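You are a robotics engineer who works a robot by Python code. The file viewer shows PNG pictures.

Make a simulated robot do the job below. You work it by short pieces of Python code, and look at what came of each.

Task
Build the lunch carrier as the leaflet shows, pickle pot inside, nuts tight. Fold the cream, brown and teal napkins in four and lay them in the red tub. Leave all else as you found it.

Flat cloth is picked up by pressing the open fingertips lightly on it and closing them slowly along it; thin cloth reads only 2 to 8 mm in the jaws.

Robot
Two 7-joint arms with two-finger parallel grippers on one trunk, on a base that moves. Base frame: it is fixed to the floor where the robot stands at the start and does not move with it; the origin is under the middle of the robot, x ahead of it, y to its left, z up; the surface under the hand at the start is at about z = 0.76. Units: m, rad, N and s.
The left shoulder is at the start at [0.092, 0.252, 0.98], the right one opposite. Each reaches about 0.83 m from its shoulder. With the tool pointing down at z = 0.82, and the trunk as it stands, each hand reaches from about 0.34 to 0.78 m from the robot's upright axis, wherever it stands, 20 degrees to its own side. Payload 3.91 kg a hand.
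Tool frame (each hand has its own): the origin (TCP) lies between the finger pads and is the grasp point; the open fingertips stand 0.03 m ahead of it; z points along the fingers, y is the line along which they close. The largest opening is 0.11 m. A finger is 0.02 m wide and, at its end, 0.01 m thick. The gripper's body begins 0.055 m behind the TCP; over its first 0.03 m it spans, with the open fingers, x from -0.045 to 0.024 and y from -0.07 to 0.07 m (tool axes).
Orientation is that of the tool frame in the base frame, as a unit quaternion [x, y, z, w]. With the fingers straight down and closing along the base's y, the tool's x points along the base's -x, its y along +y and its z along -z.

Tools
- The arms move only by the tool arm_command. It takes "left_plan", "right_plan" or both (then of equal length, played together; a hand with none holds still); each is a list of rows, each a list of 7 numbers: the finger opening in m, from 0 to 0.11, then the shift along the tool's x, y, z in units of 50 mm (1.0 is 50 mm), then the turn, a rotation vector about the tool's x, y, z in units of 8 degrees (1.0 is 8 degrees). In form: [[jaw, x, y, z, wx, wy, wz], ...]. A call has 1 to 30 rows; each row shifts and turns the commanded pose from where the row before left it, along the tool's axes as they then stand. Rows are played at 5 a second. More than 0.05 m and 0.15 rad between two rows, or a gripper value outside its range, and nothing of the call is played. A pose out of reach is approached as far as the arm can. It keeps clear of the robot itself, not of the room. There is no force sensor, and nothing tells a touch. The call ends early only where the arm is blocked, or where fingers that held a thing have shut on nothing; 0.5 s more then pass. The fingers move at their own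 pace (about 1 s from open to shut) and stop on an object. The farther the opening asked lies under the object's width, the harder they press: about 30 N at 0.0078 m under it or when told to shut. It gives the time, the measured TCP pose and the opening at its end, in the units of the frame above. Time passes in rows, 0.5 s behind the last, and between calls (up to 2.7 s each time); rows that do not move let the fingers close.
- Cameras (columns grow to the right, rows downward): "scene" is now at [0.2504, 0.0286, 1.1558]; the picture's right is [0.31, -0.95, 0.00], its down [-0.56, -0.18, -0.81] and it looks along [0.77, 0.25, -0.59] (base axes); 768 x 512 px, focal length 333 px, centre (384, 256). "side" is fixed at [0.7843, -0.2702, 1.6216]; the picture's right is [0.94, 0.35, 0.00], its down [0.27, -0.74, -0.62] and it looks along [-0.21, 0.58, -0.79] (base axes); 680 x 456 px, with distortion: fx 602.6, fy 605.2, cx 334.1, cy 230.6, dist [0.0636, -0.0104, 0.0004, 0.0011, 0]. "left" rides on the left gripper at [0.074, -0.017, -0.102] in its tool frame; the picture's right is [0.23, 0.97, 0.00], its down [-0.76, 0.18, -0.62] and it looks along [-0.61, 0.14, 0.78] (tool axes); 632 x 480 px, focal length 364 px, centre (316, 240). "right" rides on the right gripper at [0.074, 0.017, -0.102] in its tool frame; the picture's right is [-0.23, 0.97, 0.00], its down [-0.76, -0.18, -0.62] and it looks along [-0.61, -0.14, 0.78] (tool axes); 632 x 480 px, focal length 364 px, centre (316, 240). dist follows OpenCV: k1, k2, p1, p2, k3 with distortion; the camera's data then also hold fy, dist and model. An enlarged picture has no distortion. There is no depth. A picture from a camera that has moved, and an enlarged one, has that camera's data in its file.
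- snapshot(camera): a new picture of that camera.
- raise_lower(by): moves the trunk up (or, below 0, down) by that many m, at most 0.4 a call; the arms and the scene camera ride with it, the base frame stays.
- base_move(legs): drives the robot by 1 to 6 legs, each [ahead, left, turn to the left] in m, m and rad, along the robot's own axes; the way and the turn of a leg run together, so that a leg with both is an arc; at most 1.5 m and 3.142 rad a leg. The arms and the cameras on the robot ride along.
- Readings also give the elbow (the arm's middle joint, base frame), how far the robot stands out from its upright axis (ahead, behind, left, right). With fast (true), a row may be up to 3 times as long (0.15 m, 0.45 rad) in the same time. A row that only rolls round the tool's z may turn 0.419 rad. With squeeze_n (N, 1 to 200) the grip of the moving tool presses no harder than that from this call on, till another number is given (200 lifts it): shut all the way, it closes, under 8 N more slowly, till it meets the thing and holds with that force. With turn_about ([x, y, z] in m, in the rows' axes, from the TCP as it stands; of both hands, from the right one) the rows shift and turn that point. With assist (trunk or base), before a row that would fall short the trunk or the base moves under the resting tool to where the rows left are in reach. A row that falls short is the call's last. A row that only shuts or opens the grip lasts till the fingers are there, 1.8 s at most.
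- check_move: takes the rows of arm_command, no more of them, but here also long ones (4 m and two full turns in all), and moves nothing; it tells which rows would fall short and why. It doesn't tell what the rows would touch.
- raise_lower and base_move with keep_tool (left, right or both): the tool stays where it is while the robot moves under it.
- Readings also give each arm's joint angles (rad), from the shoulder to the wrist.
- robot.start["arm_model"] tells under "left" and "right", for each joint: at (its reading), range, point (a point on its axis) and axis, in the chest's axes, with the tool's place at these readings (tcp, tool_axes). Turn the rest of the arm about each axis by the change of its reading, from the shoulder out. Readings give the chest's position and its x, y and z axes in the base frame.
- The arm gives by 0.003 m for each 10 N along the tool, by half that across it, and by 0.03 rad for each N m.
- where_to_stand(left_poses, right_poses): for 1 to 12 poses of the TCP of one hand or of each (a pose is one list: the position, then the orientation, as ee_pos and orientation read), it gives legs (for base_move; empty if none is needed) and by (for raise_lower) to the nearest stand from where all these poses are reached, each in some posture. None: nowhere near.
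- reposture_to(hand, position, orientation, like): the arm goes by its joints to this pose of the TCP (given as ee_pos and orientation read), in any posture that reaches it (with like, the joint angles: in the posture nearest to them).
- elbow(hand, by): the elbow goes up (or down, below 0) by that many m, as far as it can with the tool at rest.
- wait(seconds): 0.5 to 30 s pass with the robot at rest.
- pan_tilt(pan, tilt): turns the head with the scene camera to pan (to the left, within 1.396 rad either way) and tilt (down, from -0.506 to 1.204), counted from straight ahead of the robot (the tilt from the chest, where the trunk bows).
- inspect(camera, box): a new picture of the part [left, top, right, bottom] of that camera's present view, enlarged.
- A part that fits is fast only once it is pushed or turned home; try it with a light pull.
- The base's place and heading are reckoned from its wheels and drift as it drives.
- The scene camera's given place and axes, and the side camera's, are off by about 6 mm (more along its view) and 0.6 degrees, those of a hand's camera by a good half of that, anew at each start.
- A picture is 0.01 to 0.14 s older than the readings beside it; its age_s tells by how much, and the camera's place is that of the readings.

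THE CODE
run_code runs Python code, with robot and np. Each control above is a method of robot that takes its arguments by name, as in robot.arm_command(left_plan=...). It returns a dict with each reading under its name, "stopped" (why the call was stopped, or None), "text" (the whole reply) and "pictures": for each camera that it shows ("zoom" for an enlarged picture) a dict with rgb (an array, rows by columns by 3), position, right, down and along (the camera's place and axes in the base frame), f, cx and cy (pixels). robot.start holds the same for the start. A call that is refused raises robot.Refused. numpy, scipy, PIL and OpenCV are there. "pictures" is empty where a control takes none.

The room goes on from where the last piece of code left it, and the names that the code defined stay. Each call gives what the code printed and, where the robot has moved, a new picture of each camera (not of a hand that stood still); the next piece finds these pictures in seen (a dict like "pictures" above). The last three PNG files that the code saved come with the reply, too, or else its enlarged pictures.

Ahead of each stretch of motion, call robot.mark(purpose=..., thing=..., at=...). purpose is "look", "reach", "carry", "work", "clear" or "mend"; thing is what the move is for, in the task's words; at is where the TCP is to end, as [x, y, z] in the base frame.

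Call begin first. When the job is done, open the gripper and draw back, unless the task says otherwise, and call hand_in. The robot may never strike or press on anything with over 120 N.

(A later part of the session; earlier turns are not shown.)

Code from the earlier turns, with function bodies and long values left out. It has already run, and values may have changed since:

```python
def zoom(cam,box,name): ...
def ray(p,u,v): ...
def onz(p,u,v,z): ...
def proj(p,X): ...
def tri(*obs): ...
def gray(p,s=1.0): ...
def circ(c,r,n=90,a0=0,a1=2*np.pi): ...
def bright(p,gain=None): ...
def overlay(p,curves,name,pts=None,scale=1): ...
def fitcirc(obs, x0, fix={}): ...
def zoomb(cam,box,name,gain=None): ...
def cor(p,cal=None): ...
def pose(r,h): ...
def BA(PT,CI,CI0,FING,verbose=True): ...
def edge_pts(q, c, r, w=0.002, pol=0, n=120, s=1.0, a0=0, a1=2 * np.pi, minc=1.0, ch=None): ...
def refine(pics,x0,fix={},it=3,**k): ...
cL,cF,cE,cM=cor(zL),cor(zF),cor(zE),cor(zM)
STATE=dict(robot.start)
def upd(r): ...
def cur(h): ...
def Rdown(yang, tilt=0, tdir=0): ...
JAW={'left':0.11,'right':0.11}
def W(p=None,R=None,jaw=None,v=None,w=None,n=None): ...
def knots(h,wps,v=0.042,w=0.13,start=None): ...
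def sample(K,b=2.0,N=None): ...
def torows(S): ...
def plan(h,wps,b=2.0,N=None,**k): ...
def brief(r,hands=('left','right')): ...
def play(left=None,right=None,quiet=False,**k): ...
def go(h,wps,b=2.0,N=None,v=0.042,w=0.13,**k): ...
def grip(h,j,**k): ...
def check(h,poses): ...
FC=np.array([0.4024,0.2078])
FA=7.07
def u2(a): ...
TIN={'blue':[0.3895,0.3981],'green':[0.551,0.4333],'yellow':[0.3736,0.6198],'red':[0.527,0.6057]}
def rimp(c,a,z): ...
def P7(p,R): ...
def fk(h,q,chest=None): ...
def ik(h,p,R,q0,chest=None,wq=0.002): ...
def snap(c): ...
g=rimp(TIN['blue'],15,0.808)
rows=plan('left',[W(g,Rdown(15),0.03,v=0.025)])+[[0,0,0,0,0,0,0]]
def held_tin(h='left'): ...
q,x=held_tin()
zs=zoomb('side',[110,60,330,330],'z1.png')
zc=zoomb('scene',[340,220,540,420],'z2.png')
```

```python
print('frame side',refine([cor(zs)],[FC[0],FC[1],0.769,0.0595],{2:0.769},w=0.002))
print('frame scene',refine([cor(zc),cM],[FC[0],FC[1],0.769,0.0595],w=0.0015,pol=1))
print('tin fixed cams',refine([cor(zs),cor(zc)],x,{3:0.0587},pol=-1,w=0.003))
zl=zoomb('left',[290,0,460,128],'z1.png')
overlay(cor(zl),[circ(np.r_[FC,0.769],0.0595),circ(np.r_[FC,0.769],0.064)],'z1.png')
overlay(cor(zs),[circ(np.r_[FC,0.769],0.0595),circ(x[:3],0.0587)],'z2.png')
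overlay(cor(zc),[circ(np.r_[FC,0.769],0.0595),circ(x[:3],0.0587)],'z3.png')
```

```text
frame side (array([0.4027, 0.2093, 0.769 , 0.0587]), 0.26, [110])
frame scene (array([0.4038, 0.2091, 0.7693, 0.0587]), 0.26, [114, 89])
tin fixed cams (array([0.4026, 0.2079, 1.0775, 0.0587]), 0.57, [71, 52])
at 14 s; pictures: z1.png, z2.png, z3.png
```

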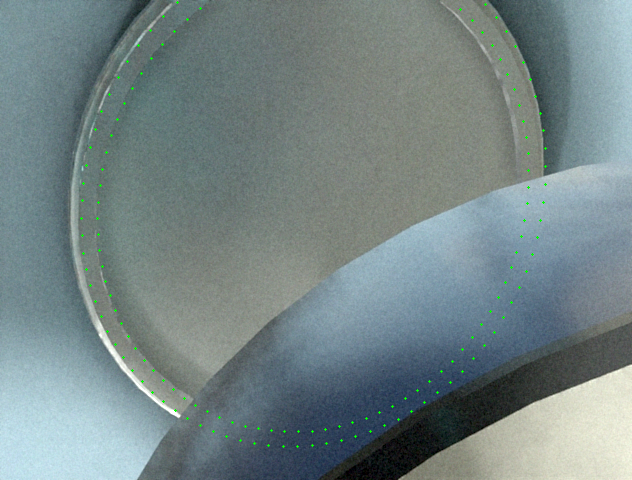

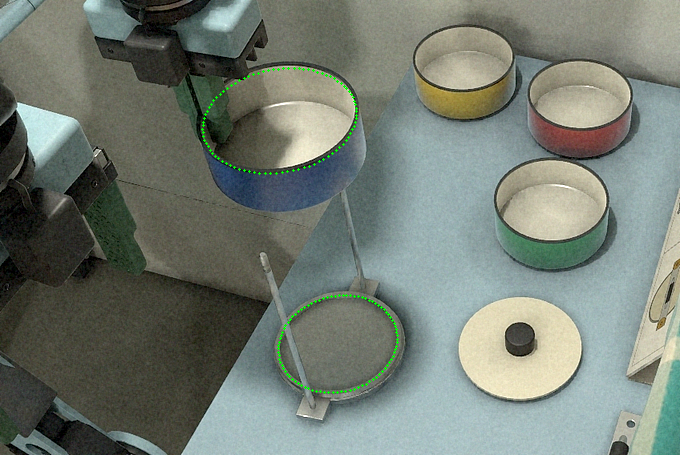

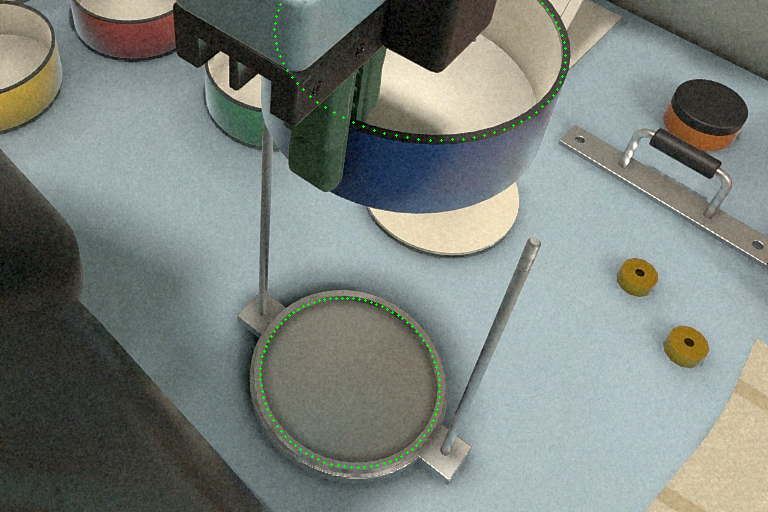

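```python
FC=np.array([0.4026,0.2088])
off=np.array([-0.0009,0.061,0.003])
def tcp_for(c,z,R,off): 
    p=np.r_[c[0],c[1],0]-R.apply(off);p[2]=z;return p
RF=Rdown(FA)
r=go('left',[W(tcp_for(FC,0.87,RF,off),RF),W(tcp_for(FC,0.831,RF,off),v=0.025)])
q,x=held_tin()
zs=zoomb('side',[160,180,290,320],'z1.png')
zc=zoomb('scene',[360,290,500,420],'z2.png')
print('tin side',refine([cor(zs)],x,{3:0.0587,2:x[2]+0.0015},pol=-1,w=0.003))
print('tin fixed cams',refine([cor(zs),cor(zc)],x,{3:0.0587},pol=-1,w=0.003))
```

```text
t=15.8 stopped=None
 left p=[0.342  0.2023 0.831 ] yang=7.0 z=[ 0.003  0.    -1.   ] w=0.0025
   q=[2.068, 0.867, -2.04, 2.346, 1.258, -1.243, 0.077] elbow=[0.2998, 0.4892, 1.129]
tin rim [0.4032 0.2089 0.8274 0.0587] 0.33 [58] in tool [-0.0009  0.0615  0.0037]
tin side (array([0.4015, 0.2106, 0.8289, 0.0587]), 0.44, [95])
tin fixed cams (array([0.4014, 0.211 , 0.8287, 0.0587]), 0.42, [94, 67])
at 16 s; pictures: scene, left, side, z1.png, z2.png
```

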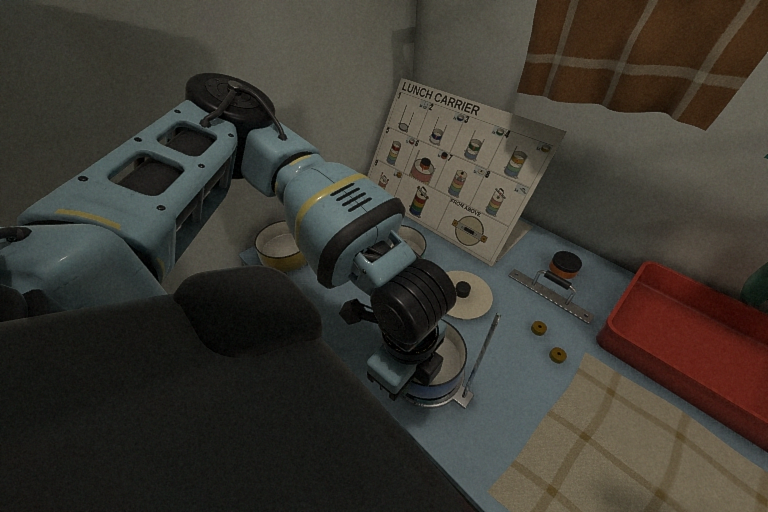

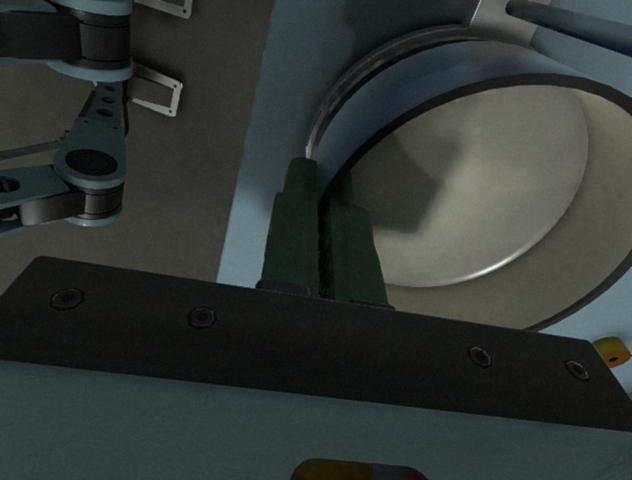

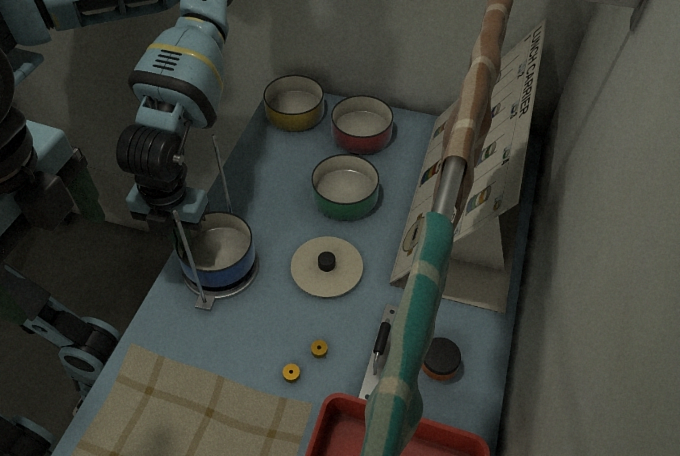

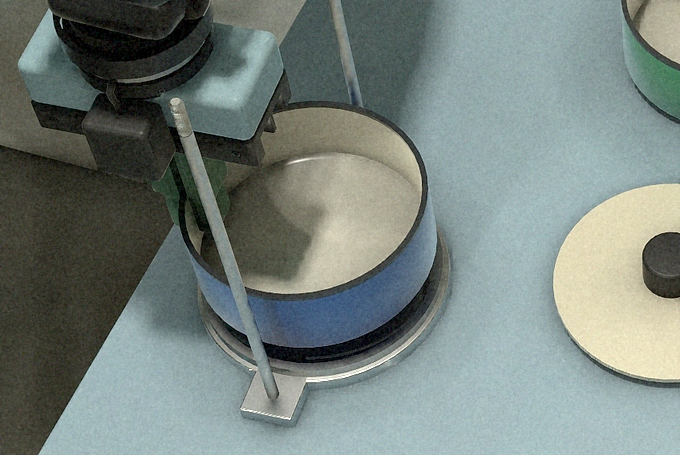

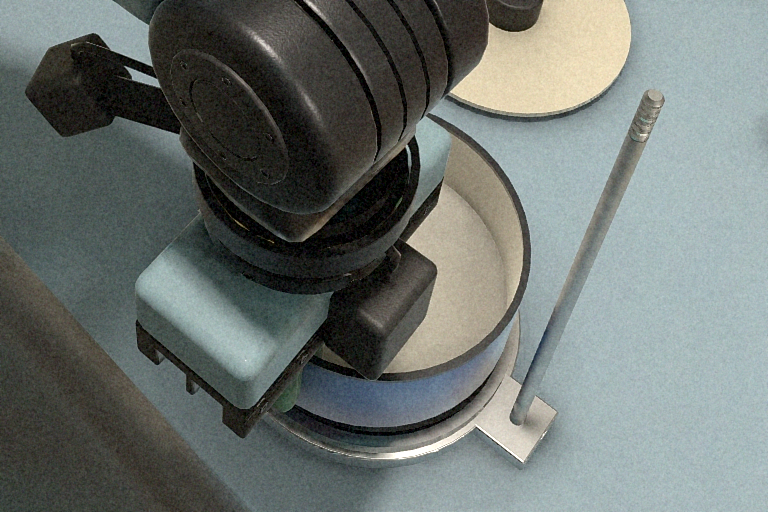

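```python
p,R=cur('left')
t=p+[0.0016,-0.0016,0]
r=go('left',[W(t+[0,0,-0.004],RF,v=0.006),W([t[0],t[1],0.8168],v=0.006)],b=1)
q,x=held_tin()
zs=zoomb('side',[160,180,290,320],'z1.png')
zc=zoomb('scene',[360,290,500,420],'z2.png')
print('tin fixed cams',refine([cor(zs),cor(zc)],x,{3:0.0587},pol=-1,w=0.003))
```

```text
t=16.9 stopped=None
 left p=[0.3439 0.2007 0.8175] yang=7.0 z=[ 0.001  0.001 -1.   ] w=0.0025
   q=[2.037, 0.852, -2.051, 2.32, 1.223, -1.227, 0.082] elbow=[0.303, 0.485, 1.121]
tin rim [0.4047 0.2073 0.8141 0.0587] 0.4 [61] in tool [-0.0009  0.0612  0.0035]
tin fixed cams (array([0.4032, 0.2095, 0.8149, 0.0587]), 0.41, [96, 67])
at 17 s; pictures: scene, left, side, z1.png, z2.png
```

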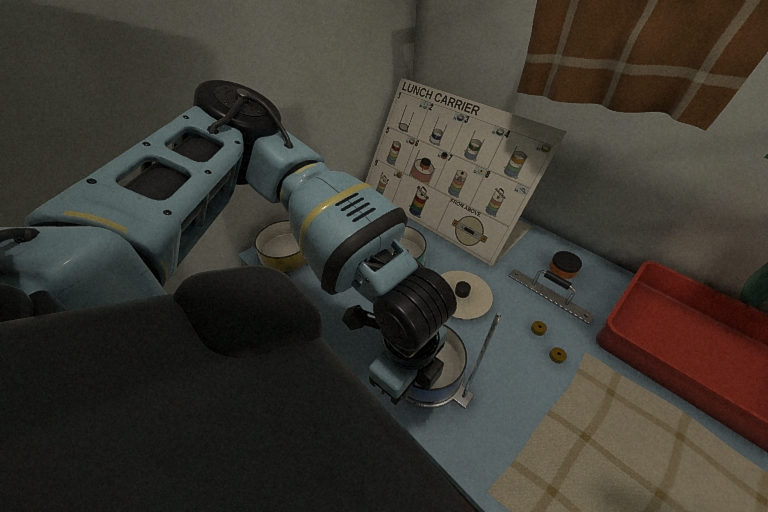

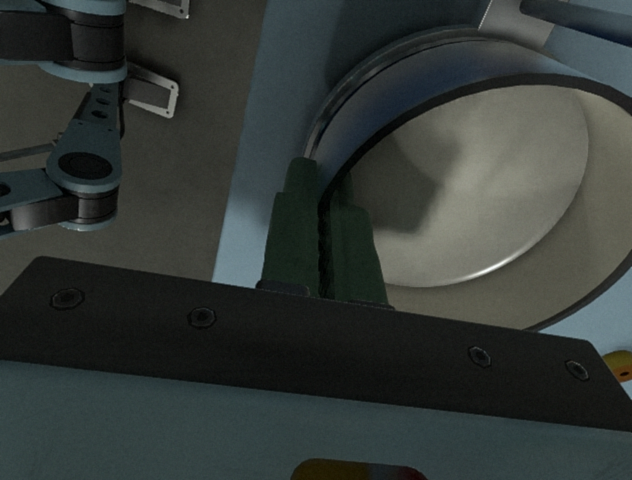

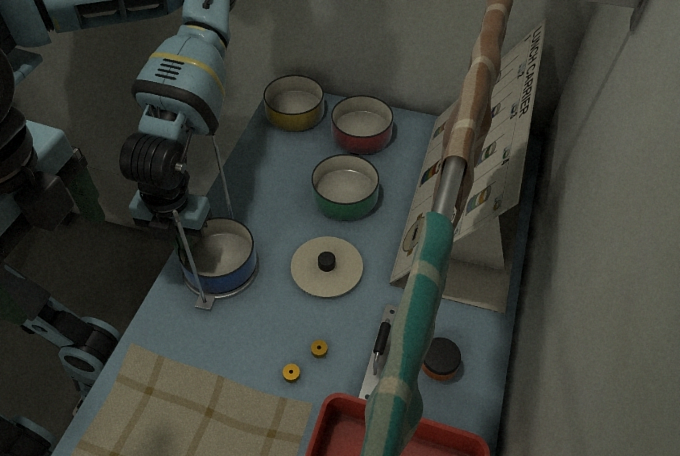

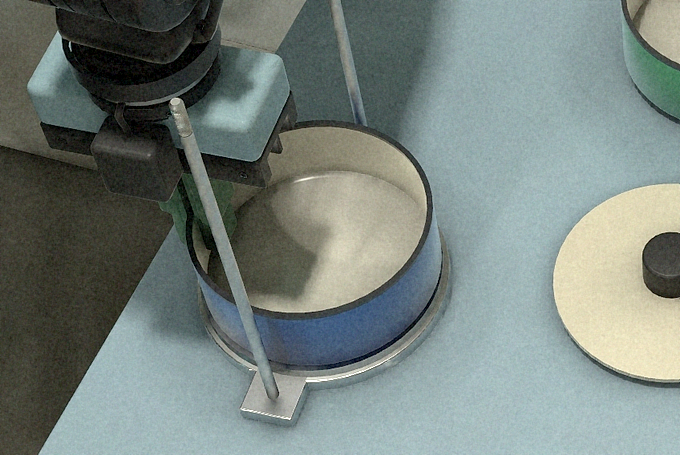

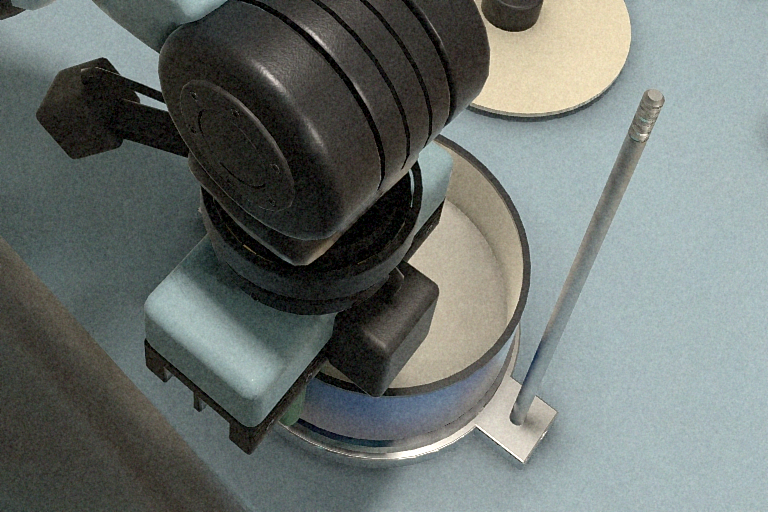

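```python
def line(a,b,n=30): return np.linspace(np.array(a,float),np.array(b,float),n)
RODL=np.array([0.3934,0.2832]);RODR=np.array([0.4119,0.1343])
OBS={'rodL':line([*RODL,0.76],[*RODL,0.998],50),'rodR':line([*RODR,0.76],[*RODR,0.998],50)}
OBS['leaflet']=np.concatenate([line(a,b,15) for a,b in zip(line([0.695,0.2755,0.756],[0.655,0.69,0.756],15),line([0.8487,0.2871,1.0204],[0.8074,0.6992,1.0254],15))])
OBS['hang']=np.concatenate([line([0.745,y,1.09],[0.745,y,1.275],10) for y in np.linspace(-0.29,0.41,30)])
OBS['wallL']=np.array([[x,0.76,z] for x in np.linspace(-0.1,0.9,35) for z in np.linspace(0.75,1.4,22)])
def boxd(P,lo,hi): 
    d=np.maximum(np.maximum(np.array(lo)-P,P-np.array(hi)),0);return np.linalg.norm(d,axis=1)
def hand_dist(h,p,R,j,P):
    L=R.inv().apply(P-p);s=-1 if h=='left' else 1
    ds={'f':np.minimum(boxd(L,[-.011,j/2,-.055],[.011,j/2+.016,.03]),boxd(L,[-.011,-j/2-.016,-.055],[.011,-j/2,.03])),
        'body':boxd(L,[-.047,-.07,-.105],[.026,.07,-.055]),
        'cam':np.linalg.norm(L-[.082,s*.018,-.112],axis=1)-0.028,
        'wrist':np.linalg.norm(L-np.clip(L,[0,0,-.19],[0,0,-.12]),axis=1)-0.055}
    k=min(ds,key=lambda k:ds[k].min());return ds[k].min(),k
def clear(h,wps,skip=(),held=None,**k):
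    S=sample(knots(h,wps,**k),2.0);out={}
    q=np.array(STATE[h+'_joint angles'])
    for i,(p,R,j) in enumerate(S):
        q,e,ea=ik(h,p,R,q);pts=fk(h,q)[2]
        for n,P in OBS.items():
            if n in skip: continue
            d,part=hand_dist(h,p,R,j,P)
            a,b=pts[5],pts[3];t=np.clip((P-a)@(b-a)/((b-a)@(b-a)),0,1)
            d2=np.linalg.norm(P-a-t[:,None]*(b-a),axis=1).min()-0.055
            if d2<d: d,part=d2,'arm'
            if held is not None:
                d3=held(R.inv().apply(P-p)).min()
                if d3<d: d,part=d3,'held'
            if n not in out or d<out[n][0]: out[n]=(round(float(d),3),part,i)
    print(len(S)-1,'rows',{n:v for n,v in out.items() if v[0]<0.08},'q end',np.round(q,2))
def tin_held(L): return np.hypot(np.maximum(np.hypot(L[:,0],L[:,1]-0.061)-0.062,0),np.maximum(np.maximum(0.002-L[:,2],L[:,2]-0.054),0))
p,R=cur('left')
g=rimp(TIN['green'],20,0.808)
wps=[W(p+[0,0,0.04],v=0.03),W([0.34,0.205,0.99]),W([0.345,0.33,1.0],Rdown(10)),W([0.44,0.405,0.945],Rdown(17)),W(g+[0,0,0.05],Rdown(20))]
JAW['left']=0.034
clear('left',wps)
```

```text
15 rows {'rodL': (0.016, 'arm', 0), 'rodR': (0.027, 'body', 0)} q end [ 2.14  1.14 -1.96  1.7   1.57 -1.27 -0.66]
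at 17 s; pictures: none, as the robot has not moved
```

```python
robot.mark(purpose="clear",thing="blue tin",at=(p+[0,0,0.04]).tolist())
grip('left',0.034,quiet=True)
robot.mark(purpose="reach",thing="green tin",at=g.tolist())
r=go('left',wps)
q=cor(snap('left'))
print(refine([q],TIN['green']+[0.8055,0.0587],{3:0.0587},pol=-1,w=0.003))
zs=zoomb('side',[160,180,290,320],'z1.png')
zc=zoomb('scene',[360,290,500,420],'z2.png')
print('blue fixed cams',refine([cor(zs),cor(zc)],[0.403,0.209,0.815,0.0587],{3:0.0587},pol=-1,w=0.003))
```

```text
t=21.2 stopped=None
 left p=[0.4941 0.4129 0.8585] yang=20.1 z=[ 0.001  0.004 -1.   ] w=0.0336
   q=[2.169, 1.131, -2.0, 1.705, 1.58, -1.255, -0.66] elbow=[0.2299, 0.5421, 1.144]
(array([0.5515, 0.4315, 0.8082, 0.0587]), 0.32, [108])
blue fixed cams (array([0.4031, 0.2095, 0.8146, 0.0587]), 0.4, [116, 120])
at 21 s; pictures: scene, left, side, z1.png, z2.png
```

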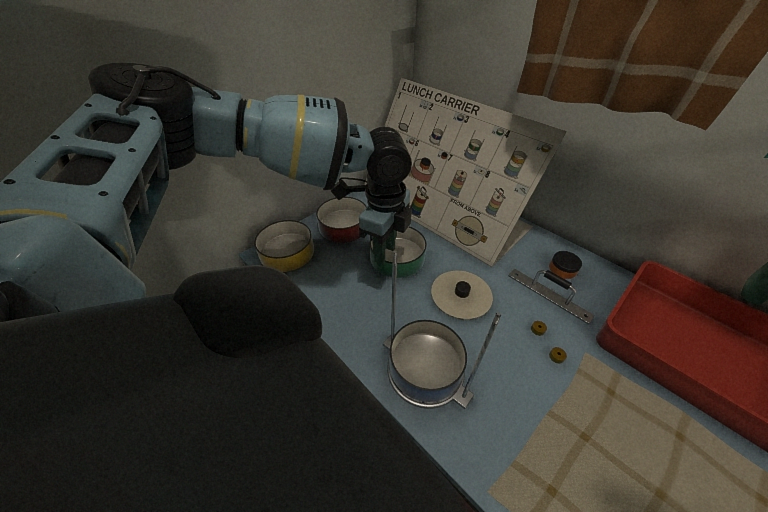

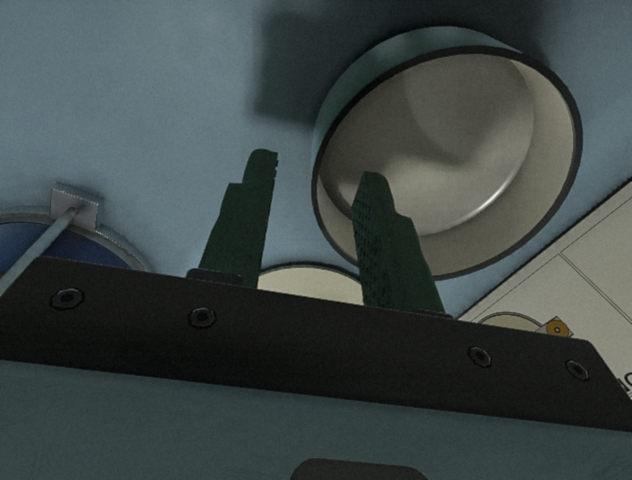

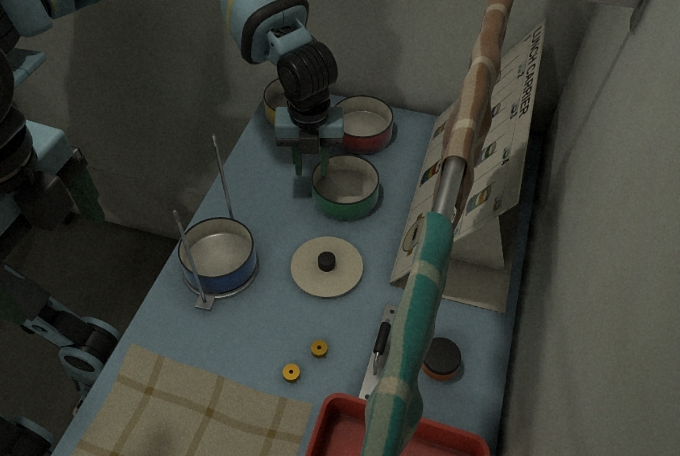

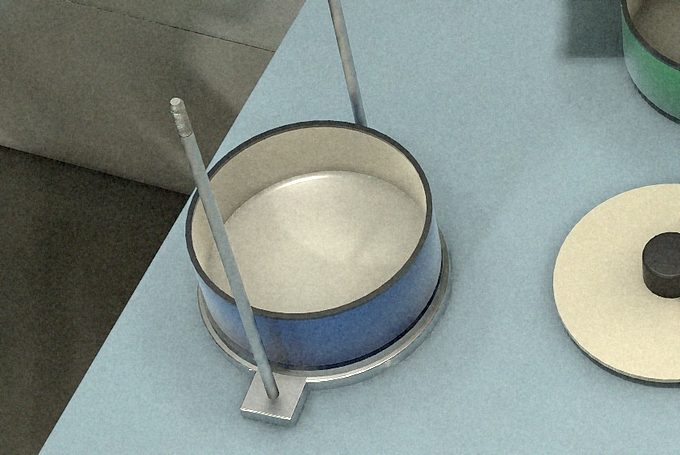

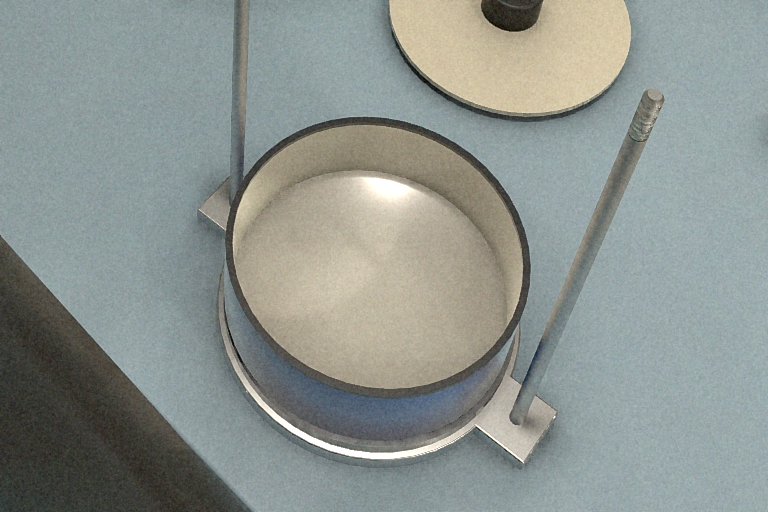

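```python
g=rimp([0.5515,0.4315],20,0.811)
r=play(left=plan('left',[W(g,Rdown(20),0.03,v=0.025)])+[[0,0,0,0,0,0,0]])
q,x=held_tin()
p,R=cur('left');off=R.inv().apply(x[:3]-p)
FT=np.array([0.4045,0.2070])  # stack centre in the left arm's told coordinates
zseat=0.8146+0.046+off[2]-0.0005
wps=[W(p+[0,0,0.04],v=0.03),W([0.45,0.38,0.98],Rdown(16)),W([0.41,0.33,1.075],Rdown(12)),W(tcp_for(FT,1.085,RF,off),RF),W(tcp_for(FT,zseat+0.05,RF,off)),W(tcp_for(FT,zseat+0.012,RF,off),v=0.022)]
clear('left',wps,held=tin_held)
```

```text
t=23.0 stopped=None
 left p=[0.4947 0.411  0.8117] yang=20.0 z=[ 0.004 -0.001 -1.   ] w=0.0039
   q=[2.061, 1.096, -2.005, 1.655, 1.543, -1.152, -0.658] elbow=[0.241, 0.5351, 1.1262]
tin rim [0.5524 0.4295 0.8071 0.0587] 0.29 [64] in tool [-0.0023  0.0606  0.0048]
19 rows {'rodL': (0.012, 'held', 13), 'rodR': (0.013, 'held', 14), 'leaflet': (0.065, 'held', 0)} q end [ 2.19  0.89 -2.    2.39  1.4  -1.29  0.06]
at 23 s; pictures: scene, left, side
```

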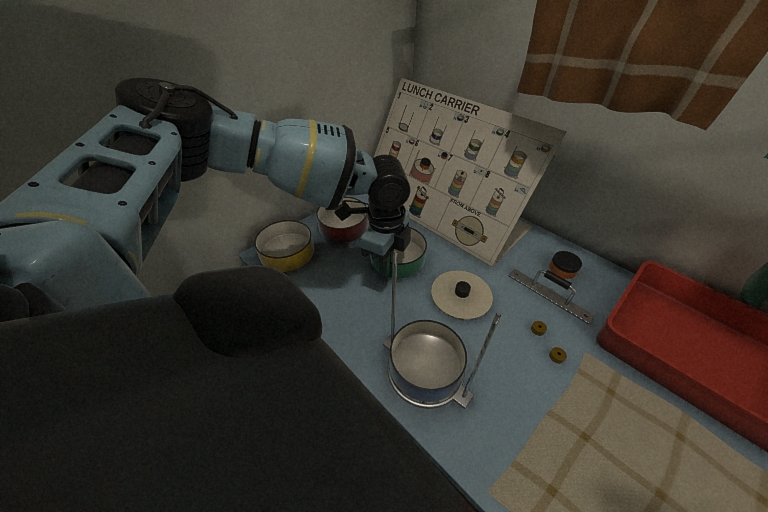

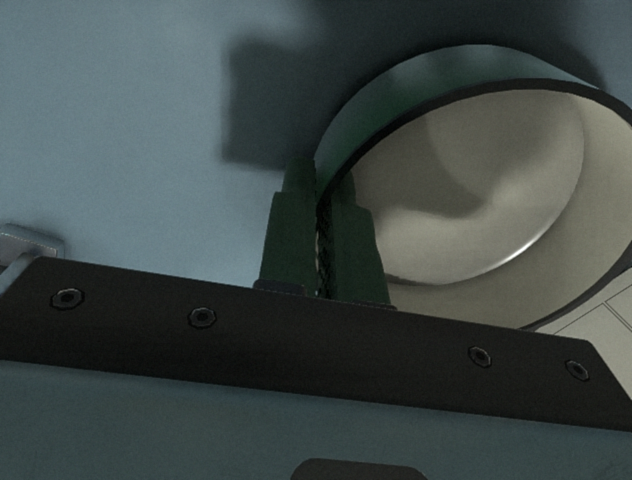

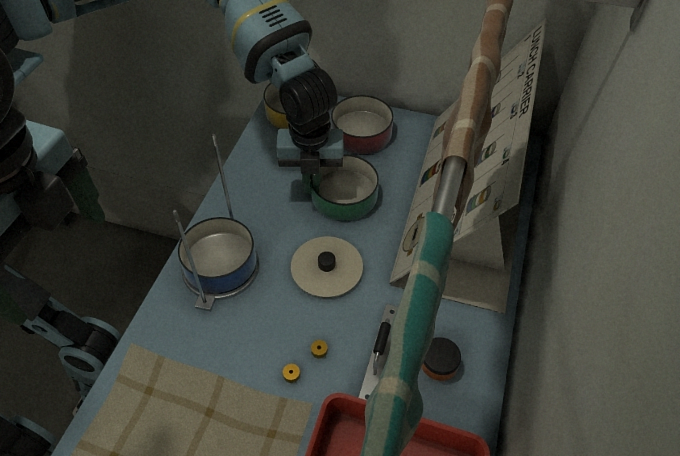

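```python
def down_wps(off,zseat,ft=None):
    ft=FT if ft is None else ft
    w=[W(tcp_for(ft,1.085,RF,off),RF),W(tcp_for(ft,1.05,RF,off),v=0.02)]
    if zseat+0.05<1.04: w.append(W(tcp_for(ft,zseat+0.05,RF,off)))
    return w+[W(tcp_for(ft,zseat+0.012,RF,off),v=0.022)]
wps=[W(p+[0,0,0.04],v=0.03),W([0.45,0.38,0.98],Rdown(16)),W([0.41,0.33,1.075],Rdown(12))]+down_wps(off,zseat)
robot.mark(purpose="carry",thing="green tin onto the blue tin",at=tcp_for(FT,zseat,RF,off).tolist())
r=go('left',wps)
def look_stack(x):
    zs=zoomb('side',[150,130,300,320],'z1.png')
    zc=zoomb('scene',[360,270,510,420],'z2.png')
    y=refine([cor(zs),cor(zc)],x,{3:0.0587},pol=-1,w=0.003);print('tin fixed cams',y)
    return y[0]
q,x=held_tin();y=look_stack(x)
```

```text
t=27.4 stopped=None
 left p=[0.3448 0.2015 0.8775] yang=7.0 z=[-0.007 -0.002 -1.   ] w=0.0039
   q=[2.217, 0.881, -2.018, 2.382, 1.422, -1.276, 0.049] elbow=[0.2962, 0.492, 1.1611]
tin rim [0.405  0.2067 0.8743 0.0587] 0.32 [43] in tool [-0.0021  0.0604  0.0028]
tin fixed cams (array([0.4046, 0.2082, 0.8724, 0.0587]), 0.45, [91, 68])
at 27 s; pictures: scene, left, side, z1.png, z2.png
```

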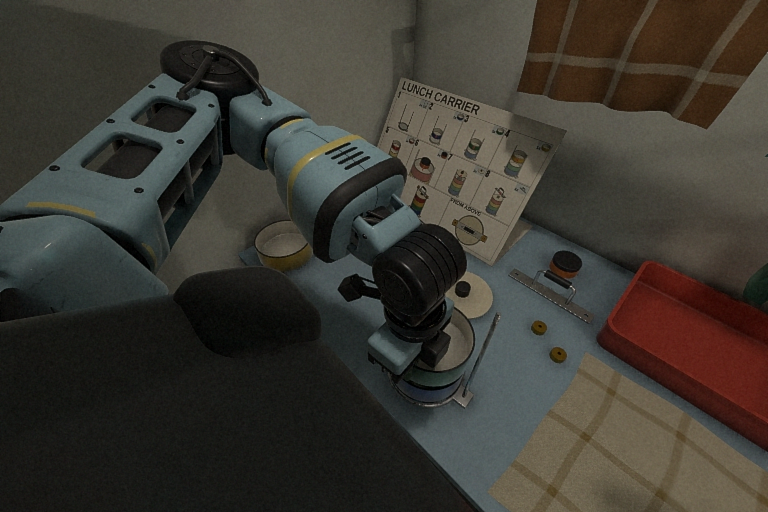

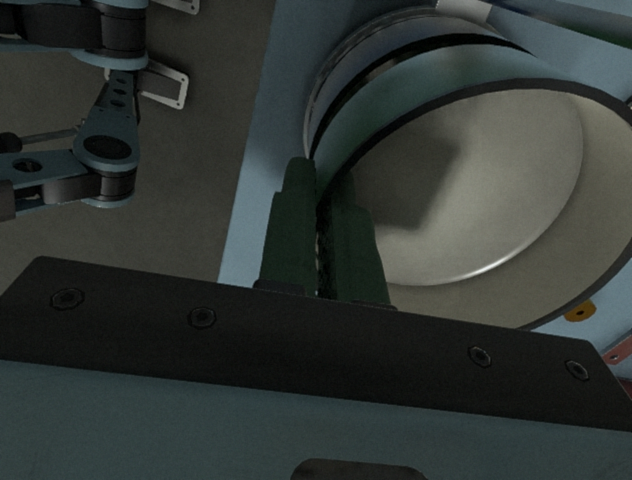

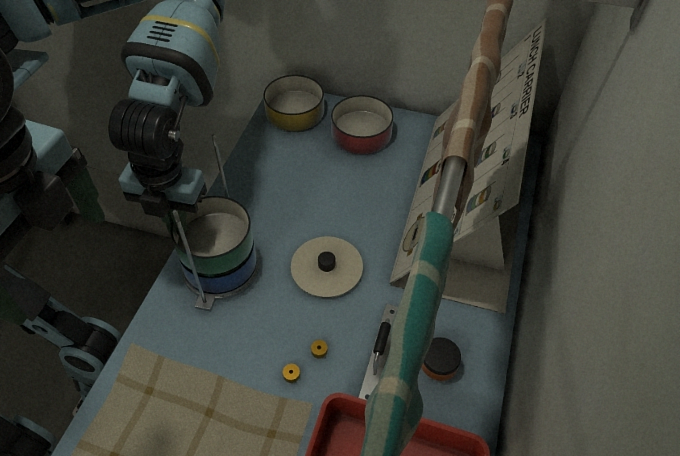

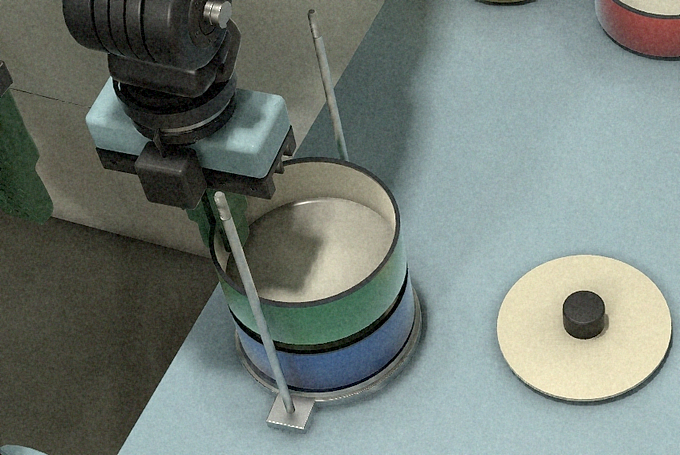

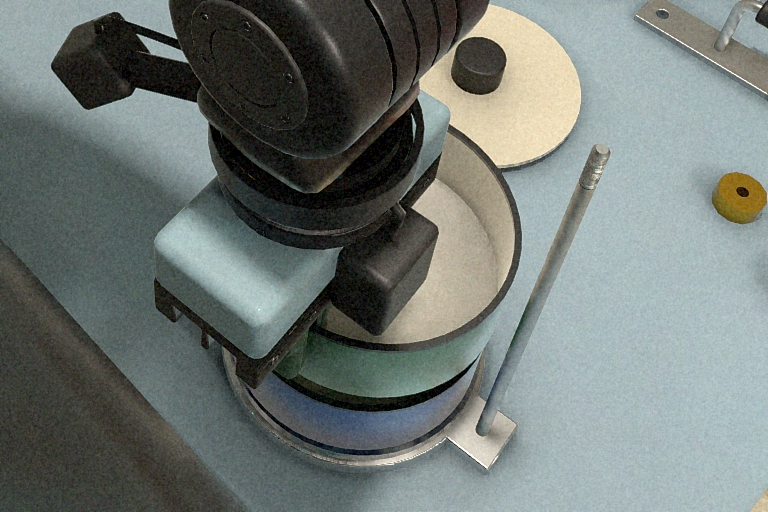

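```python
def seat(y,target,zrim):
    p,R=cur('left')
    t=p+np.r_[np.array(target)-y[:2],0]
    r=go('left',[W(t+[0,0,-0.003],RF,v=0.006),W(t+[0,0,zrim-y[2]-0.0015],v=0.006)],b=1)
    q,x=held_tin();return look_stack(x)
y=seat(y,[0.4031,0.2094],0.8605)
```

```text
t=28.5 stopped=None
 left p=[0.3432 0.2026 0.8646] yang=7.1 z=[ 0.001  0.004 -1.   ] w=0.0039
   q=[2.185, 0.876, -2.035, 2.382, 1.37, -1.265, 0.068] elbow=[0.297, 0.491, 1.1538]
tin rim [0.4039 0.2075 0.8597 0.0587] 0.34 [48] in tool [-0.0026  0.0608  0.005 ]
tin fixed cams (array([0.403 , 0.2093, 0.8603, 0.0587]), 0.38, [96, 66])
at 28 s; pictures: scene, left, side, z1.png, z2.png
```

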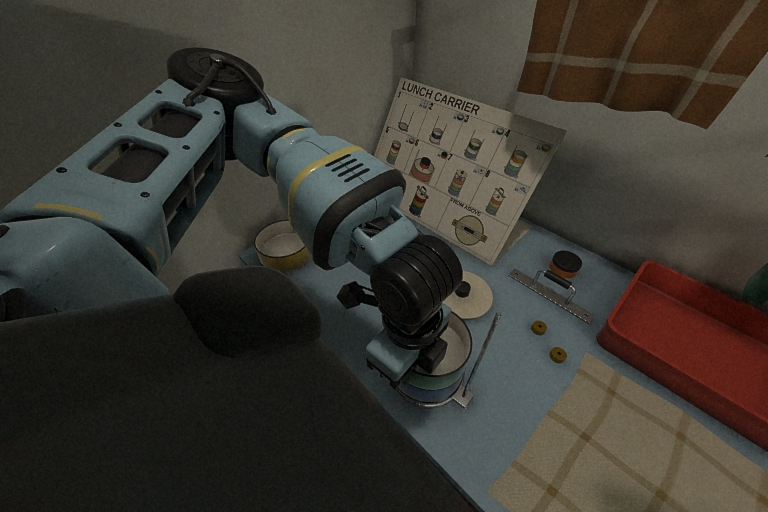

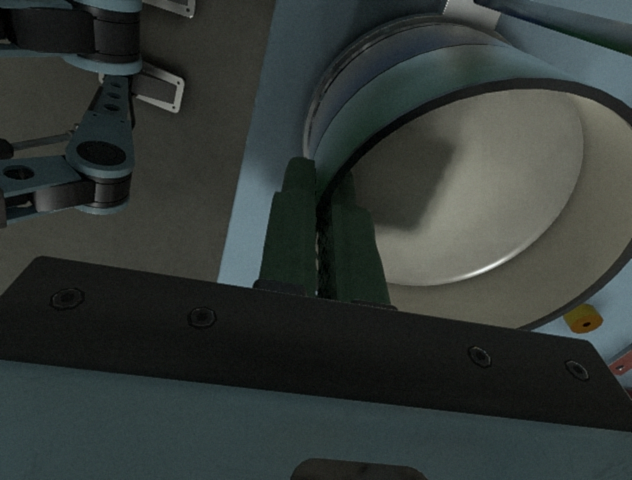

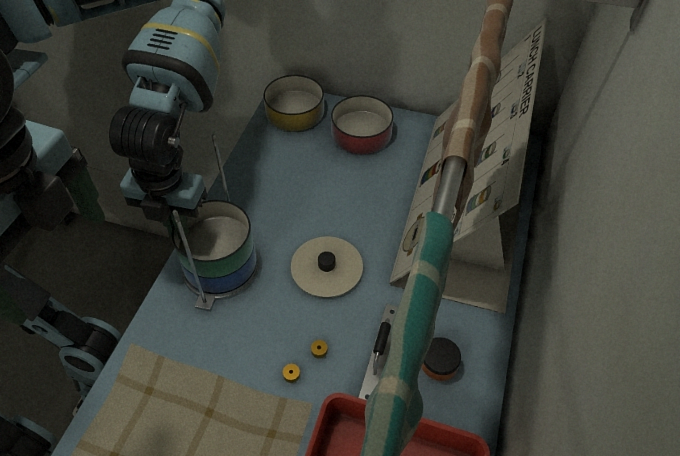

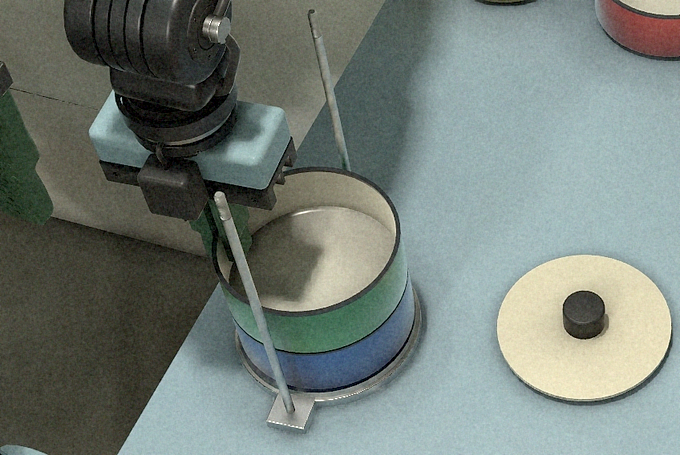

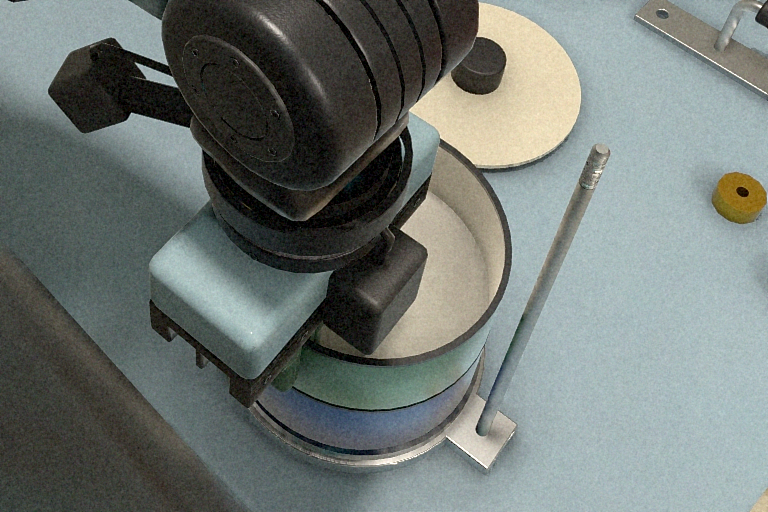

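```python
p,R=cur('left')
g=rimp(TIN['yellow'],50,0.809)
wps=[W(p+[0,0,0.04],v=0.03),W([0.34,0.205,0.99]),W([0.335,0.33,1.0],Rdown(12)),W([0.335,0.5,0.93],Rdown(38)),W(g+[0,0,0.05],Rdown(50))]
JAW['left']=0.034
clear('left',wps)
check('left',[(k['p'],k['R'] or R) for k in wps]+[(g,Rdown(50))])
```

```text
15 rows {'rodL': (0.023, 'f', 6), 'rodR': (0.029, 'body', 1)} q end [ 2.35  1.77 -2.09  1.88  1.45 -1.39 -0.55]
every row is in reach
at 28 s; pictures: scene, side
```

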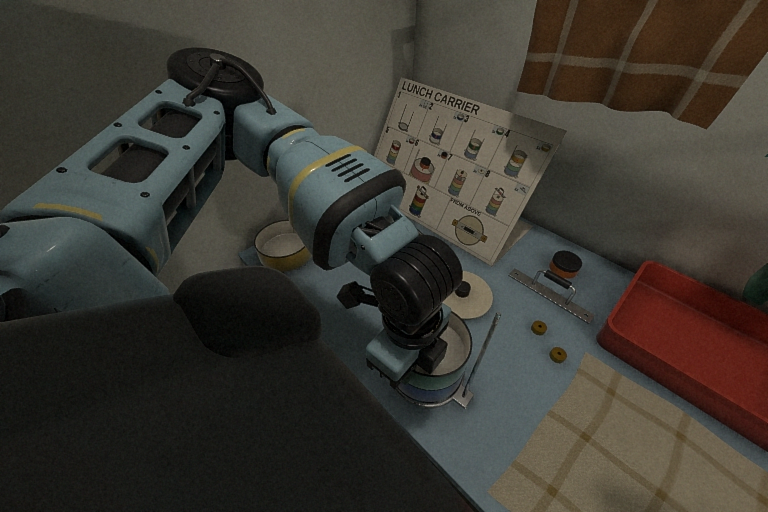

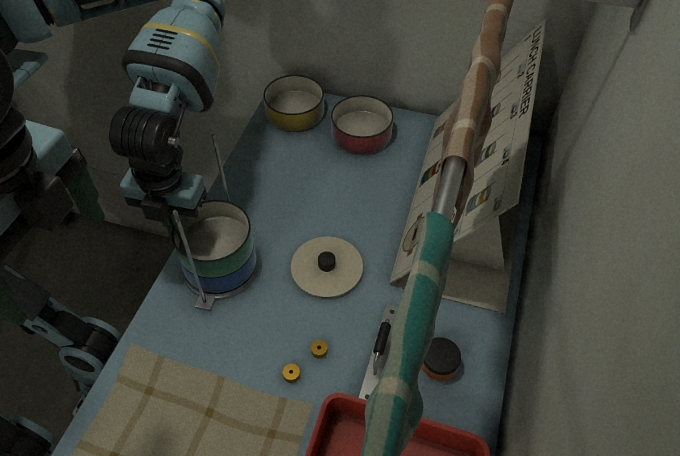

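```python
robot.mark(purpose="clear",thing="green tin",at=(p+[0,0,0.04]).tolist())
grip('left',0.034,quiet=True)
robot.mark(purpose="reach",thing="yellow tin",at=g.tolist())
r=go('left',wps);print(r['stands out'])
q=cor(snap('left'))
xt=refine([q],TIN['yellow']+[0.8065,0.0587],{3:0.0587},pol=-1,w=0.004);print(xt)
y=look_stack([0.403,0.2093,0.8603,0.0587])
```

```text
t=32.7 stopped=None
 left p=[0.3329 0.5706 0.8581] yang=50.1 z=[ 0.  0. -1.] w=0.0339
   q=[2.358, 1.77, -2.096, 1.881, 1.445, -1.386, -0.557] elbow=[0.031, 0.5829, 1.1081]
[0.48, 0.29, 0.65, 0.4]
(array([0.3753, 0.6169, 0.8076, 0.0587]), 0.33, [107])
tin fixed cams (array([0.403 , 0.2094, 0.86  , 0.0587]), 0.4, [116, 120])
at 33 s; pictures: scene, left, side, z1.png, z2.png
```

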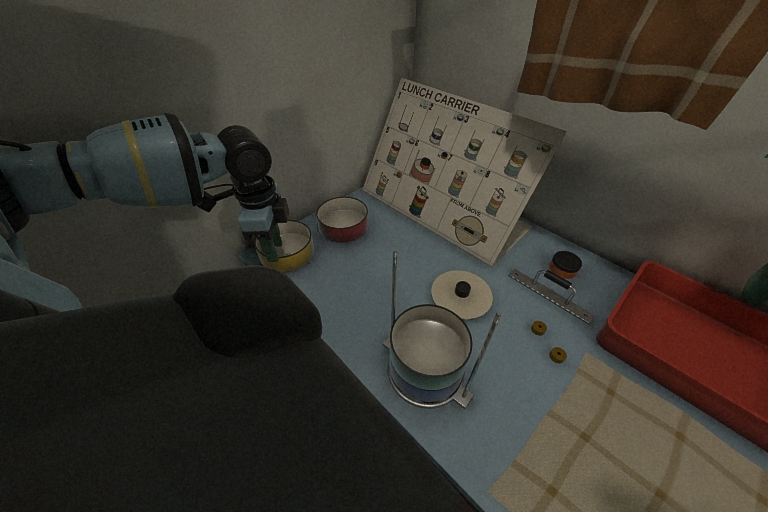

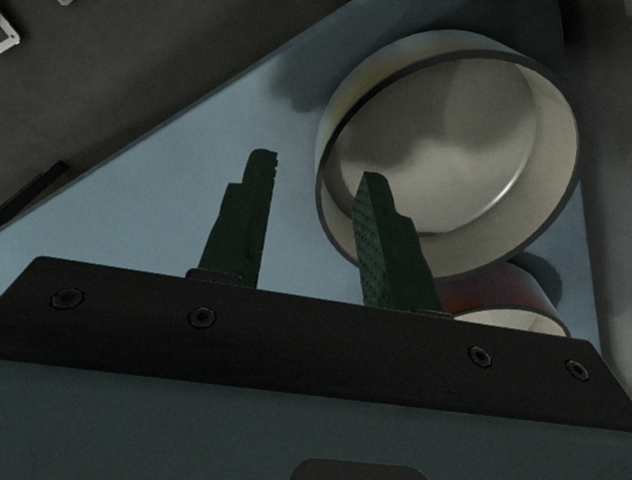

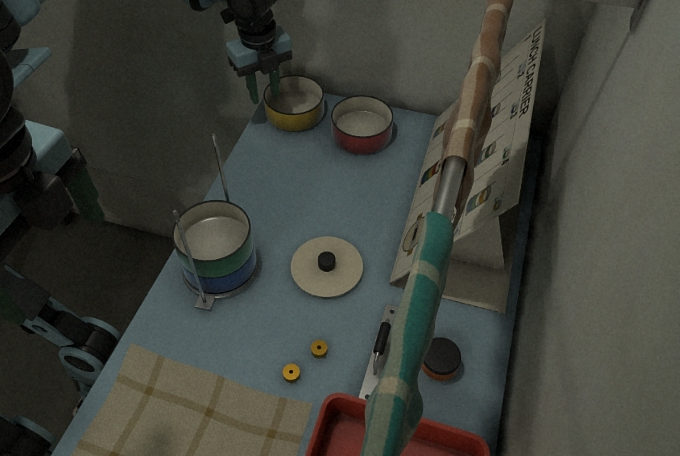

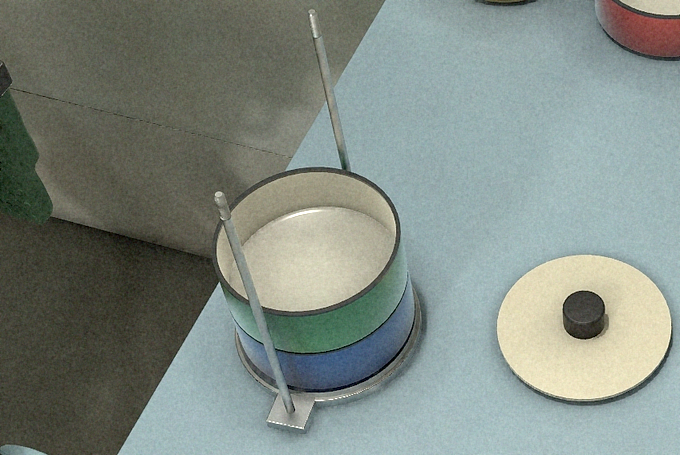

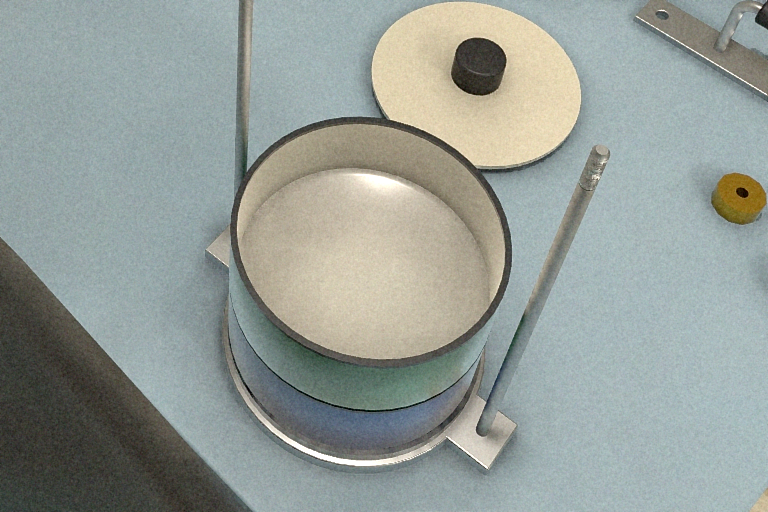

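```python
g=rimp([0.3755,0.6166],50,0.8105)
r=play(left=plan('left',[W(g,Rdown(50),0.03,v=0.025)])+[[0,0,0,0,0,0,0]])
q,x=held_tin()
p,R=cur('left');off=R.inv().apply(x[:3]-p)
FT=np.array([0.4038,0.2075])
zseat=0.9055+off[2]-0.0005
wps=[W(p+[0,0,0.04],v=0.03),W([0.345,0.48,0.99],Rdown(35)),W([0.35,0.37,1.075],Rdown(20))]+down_wps(off,zseat)
clear('left',wps,held=tin_held)
check('left',[(k['p'],k['R'] or (R if i==0 else RF)) for i,k in enumerate(wps)])
```

```text
t=34.5 stopped=None
 left p=[0.337  0.5705 0.811 ] yang=50.1 z=[ 0.001  0.004 -1.   ] w=0.0034
   q=[2.278, 1.702, -2.189, 1.824, 1.436, -1.208, -0.539] elbow=[0.0498, 0.585, 1.114]
tin rim [0.3771 0.6145 0.8091 0.0587] 0.23 [37] in tool [-0.0026  0.0595  0.0021]
20 rows {'rodL': (0.012, 'held', 20), 'rodR': (0.014, 'held', 15)} q end [ 2.26  0.92 -1.92  2.41  1.54 -1.36  0.03]
every row is in reach
at 35 s; pictures: scene, left, side
```

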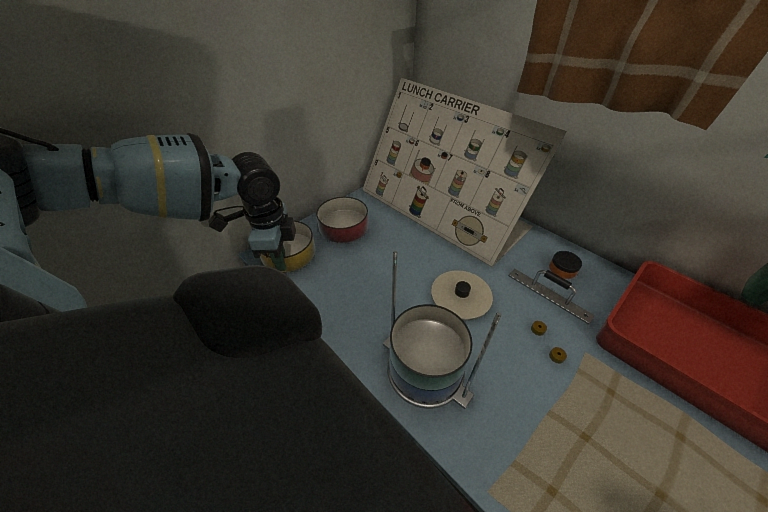

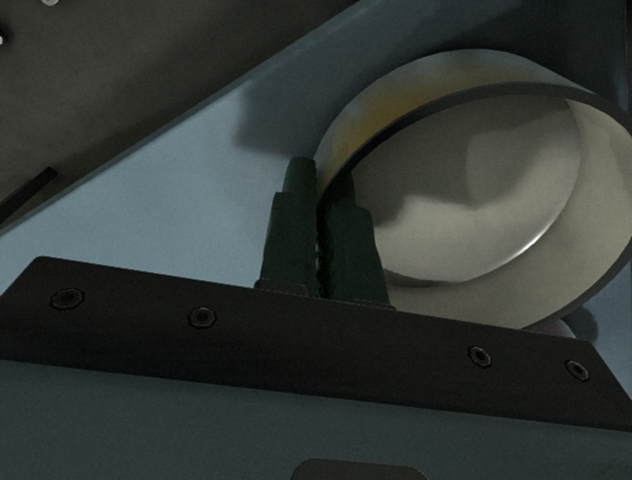

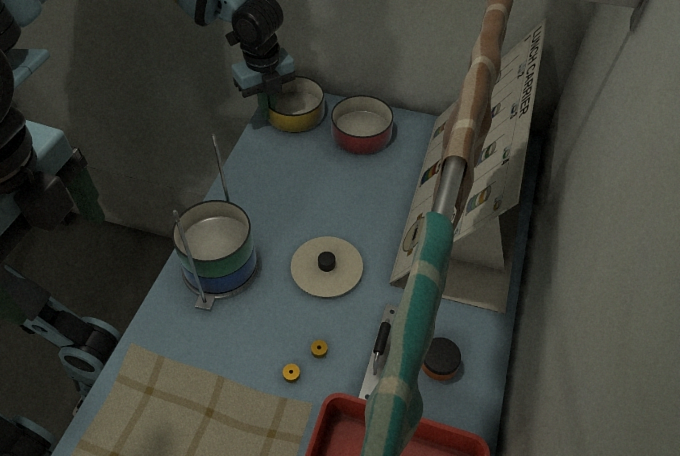

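```python
off=np.array([-0.003,0.0606,0.0055]);zseat=0.9055+off[2]-0.0005
wps=[W(p+[0,0,0.04],v=0.03),W([0.345,0.48,0.99],Rdown(35)),W([0.35,0.37,1.075],Rdown(20))]+down_wps(off,zseat)
robot.mark(purpose="carry",thing="yellow tin onto the green tin",at=tcp_for(FT,zseat,RF,off).tolist())
r=go('left',wps)
q,x=held_tin();y=look_stack([0.403,0.209,0.9175,0.0587])
```

```text
t=38.9 stopped=None
 left p=[0.3427 0.203  0.9245] yang=7.0 z=[-0.002 -0.006 -1.   ] w=0.0034
   q=[2.241, 0.929, -1.873, 2.416, 1.548, -1.384, 0.023] elbow=[0.2839, 0.501, 1.1709]
tin rim [0.4043 0.2062 0.9183 0.0587] 0.28 [65] in tool [-0.0043  0.0616  0.006 ]
tin fixed cams (array([0.4028, 0.2082, 0.9203, 0.0587]), 0.55, [91, 67])
at 39 s; pictures: scene, left, side, z1.png, z2.png
```

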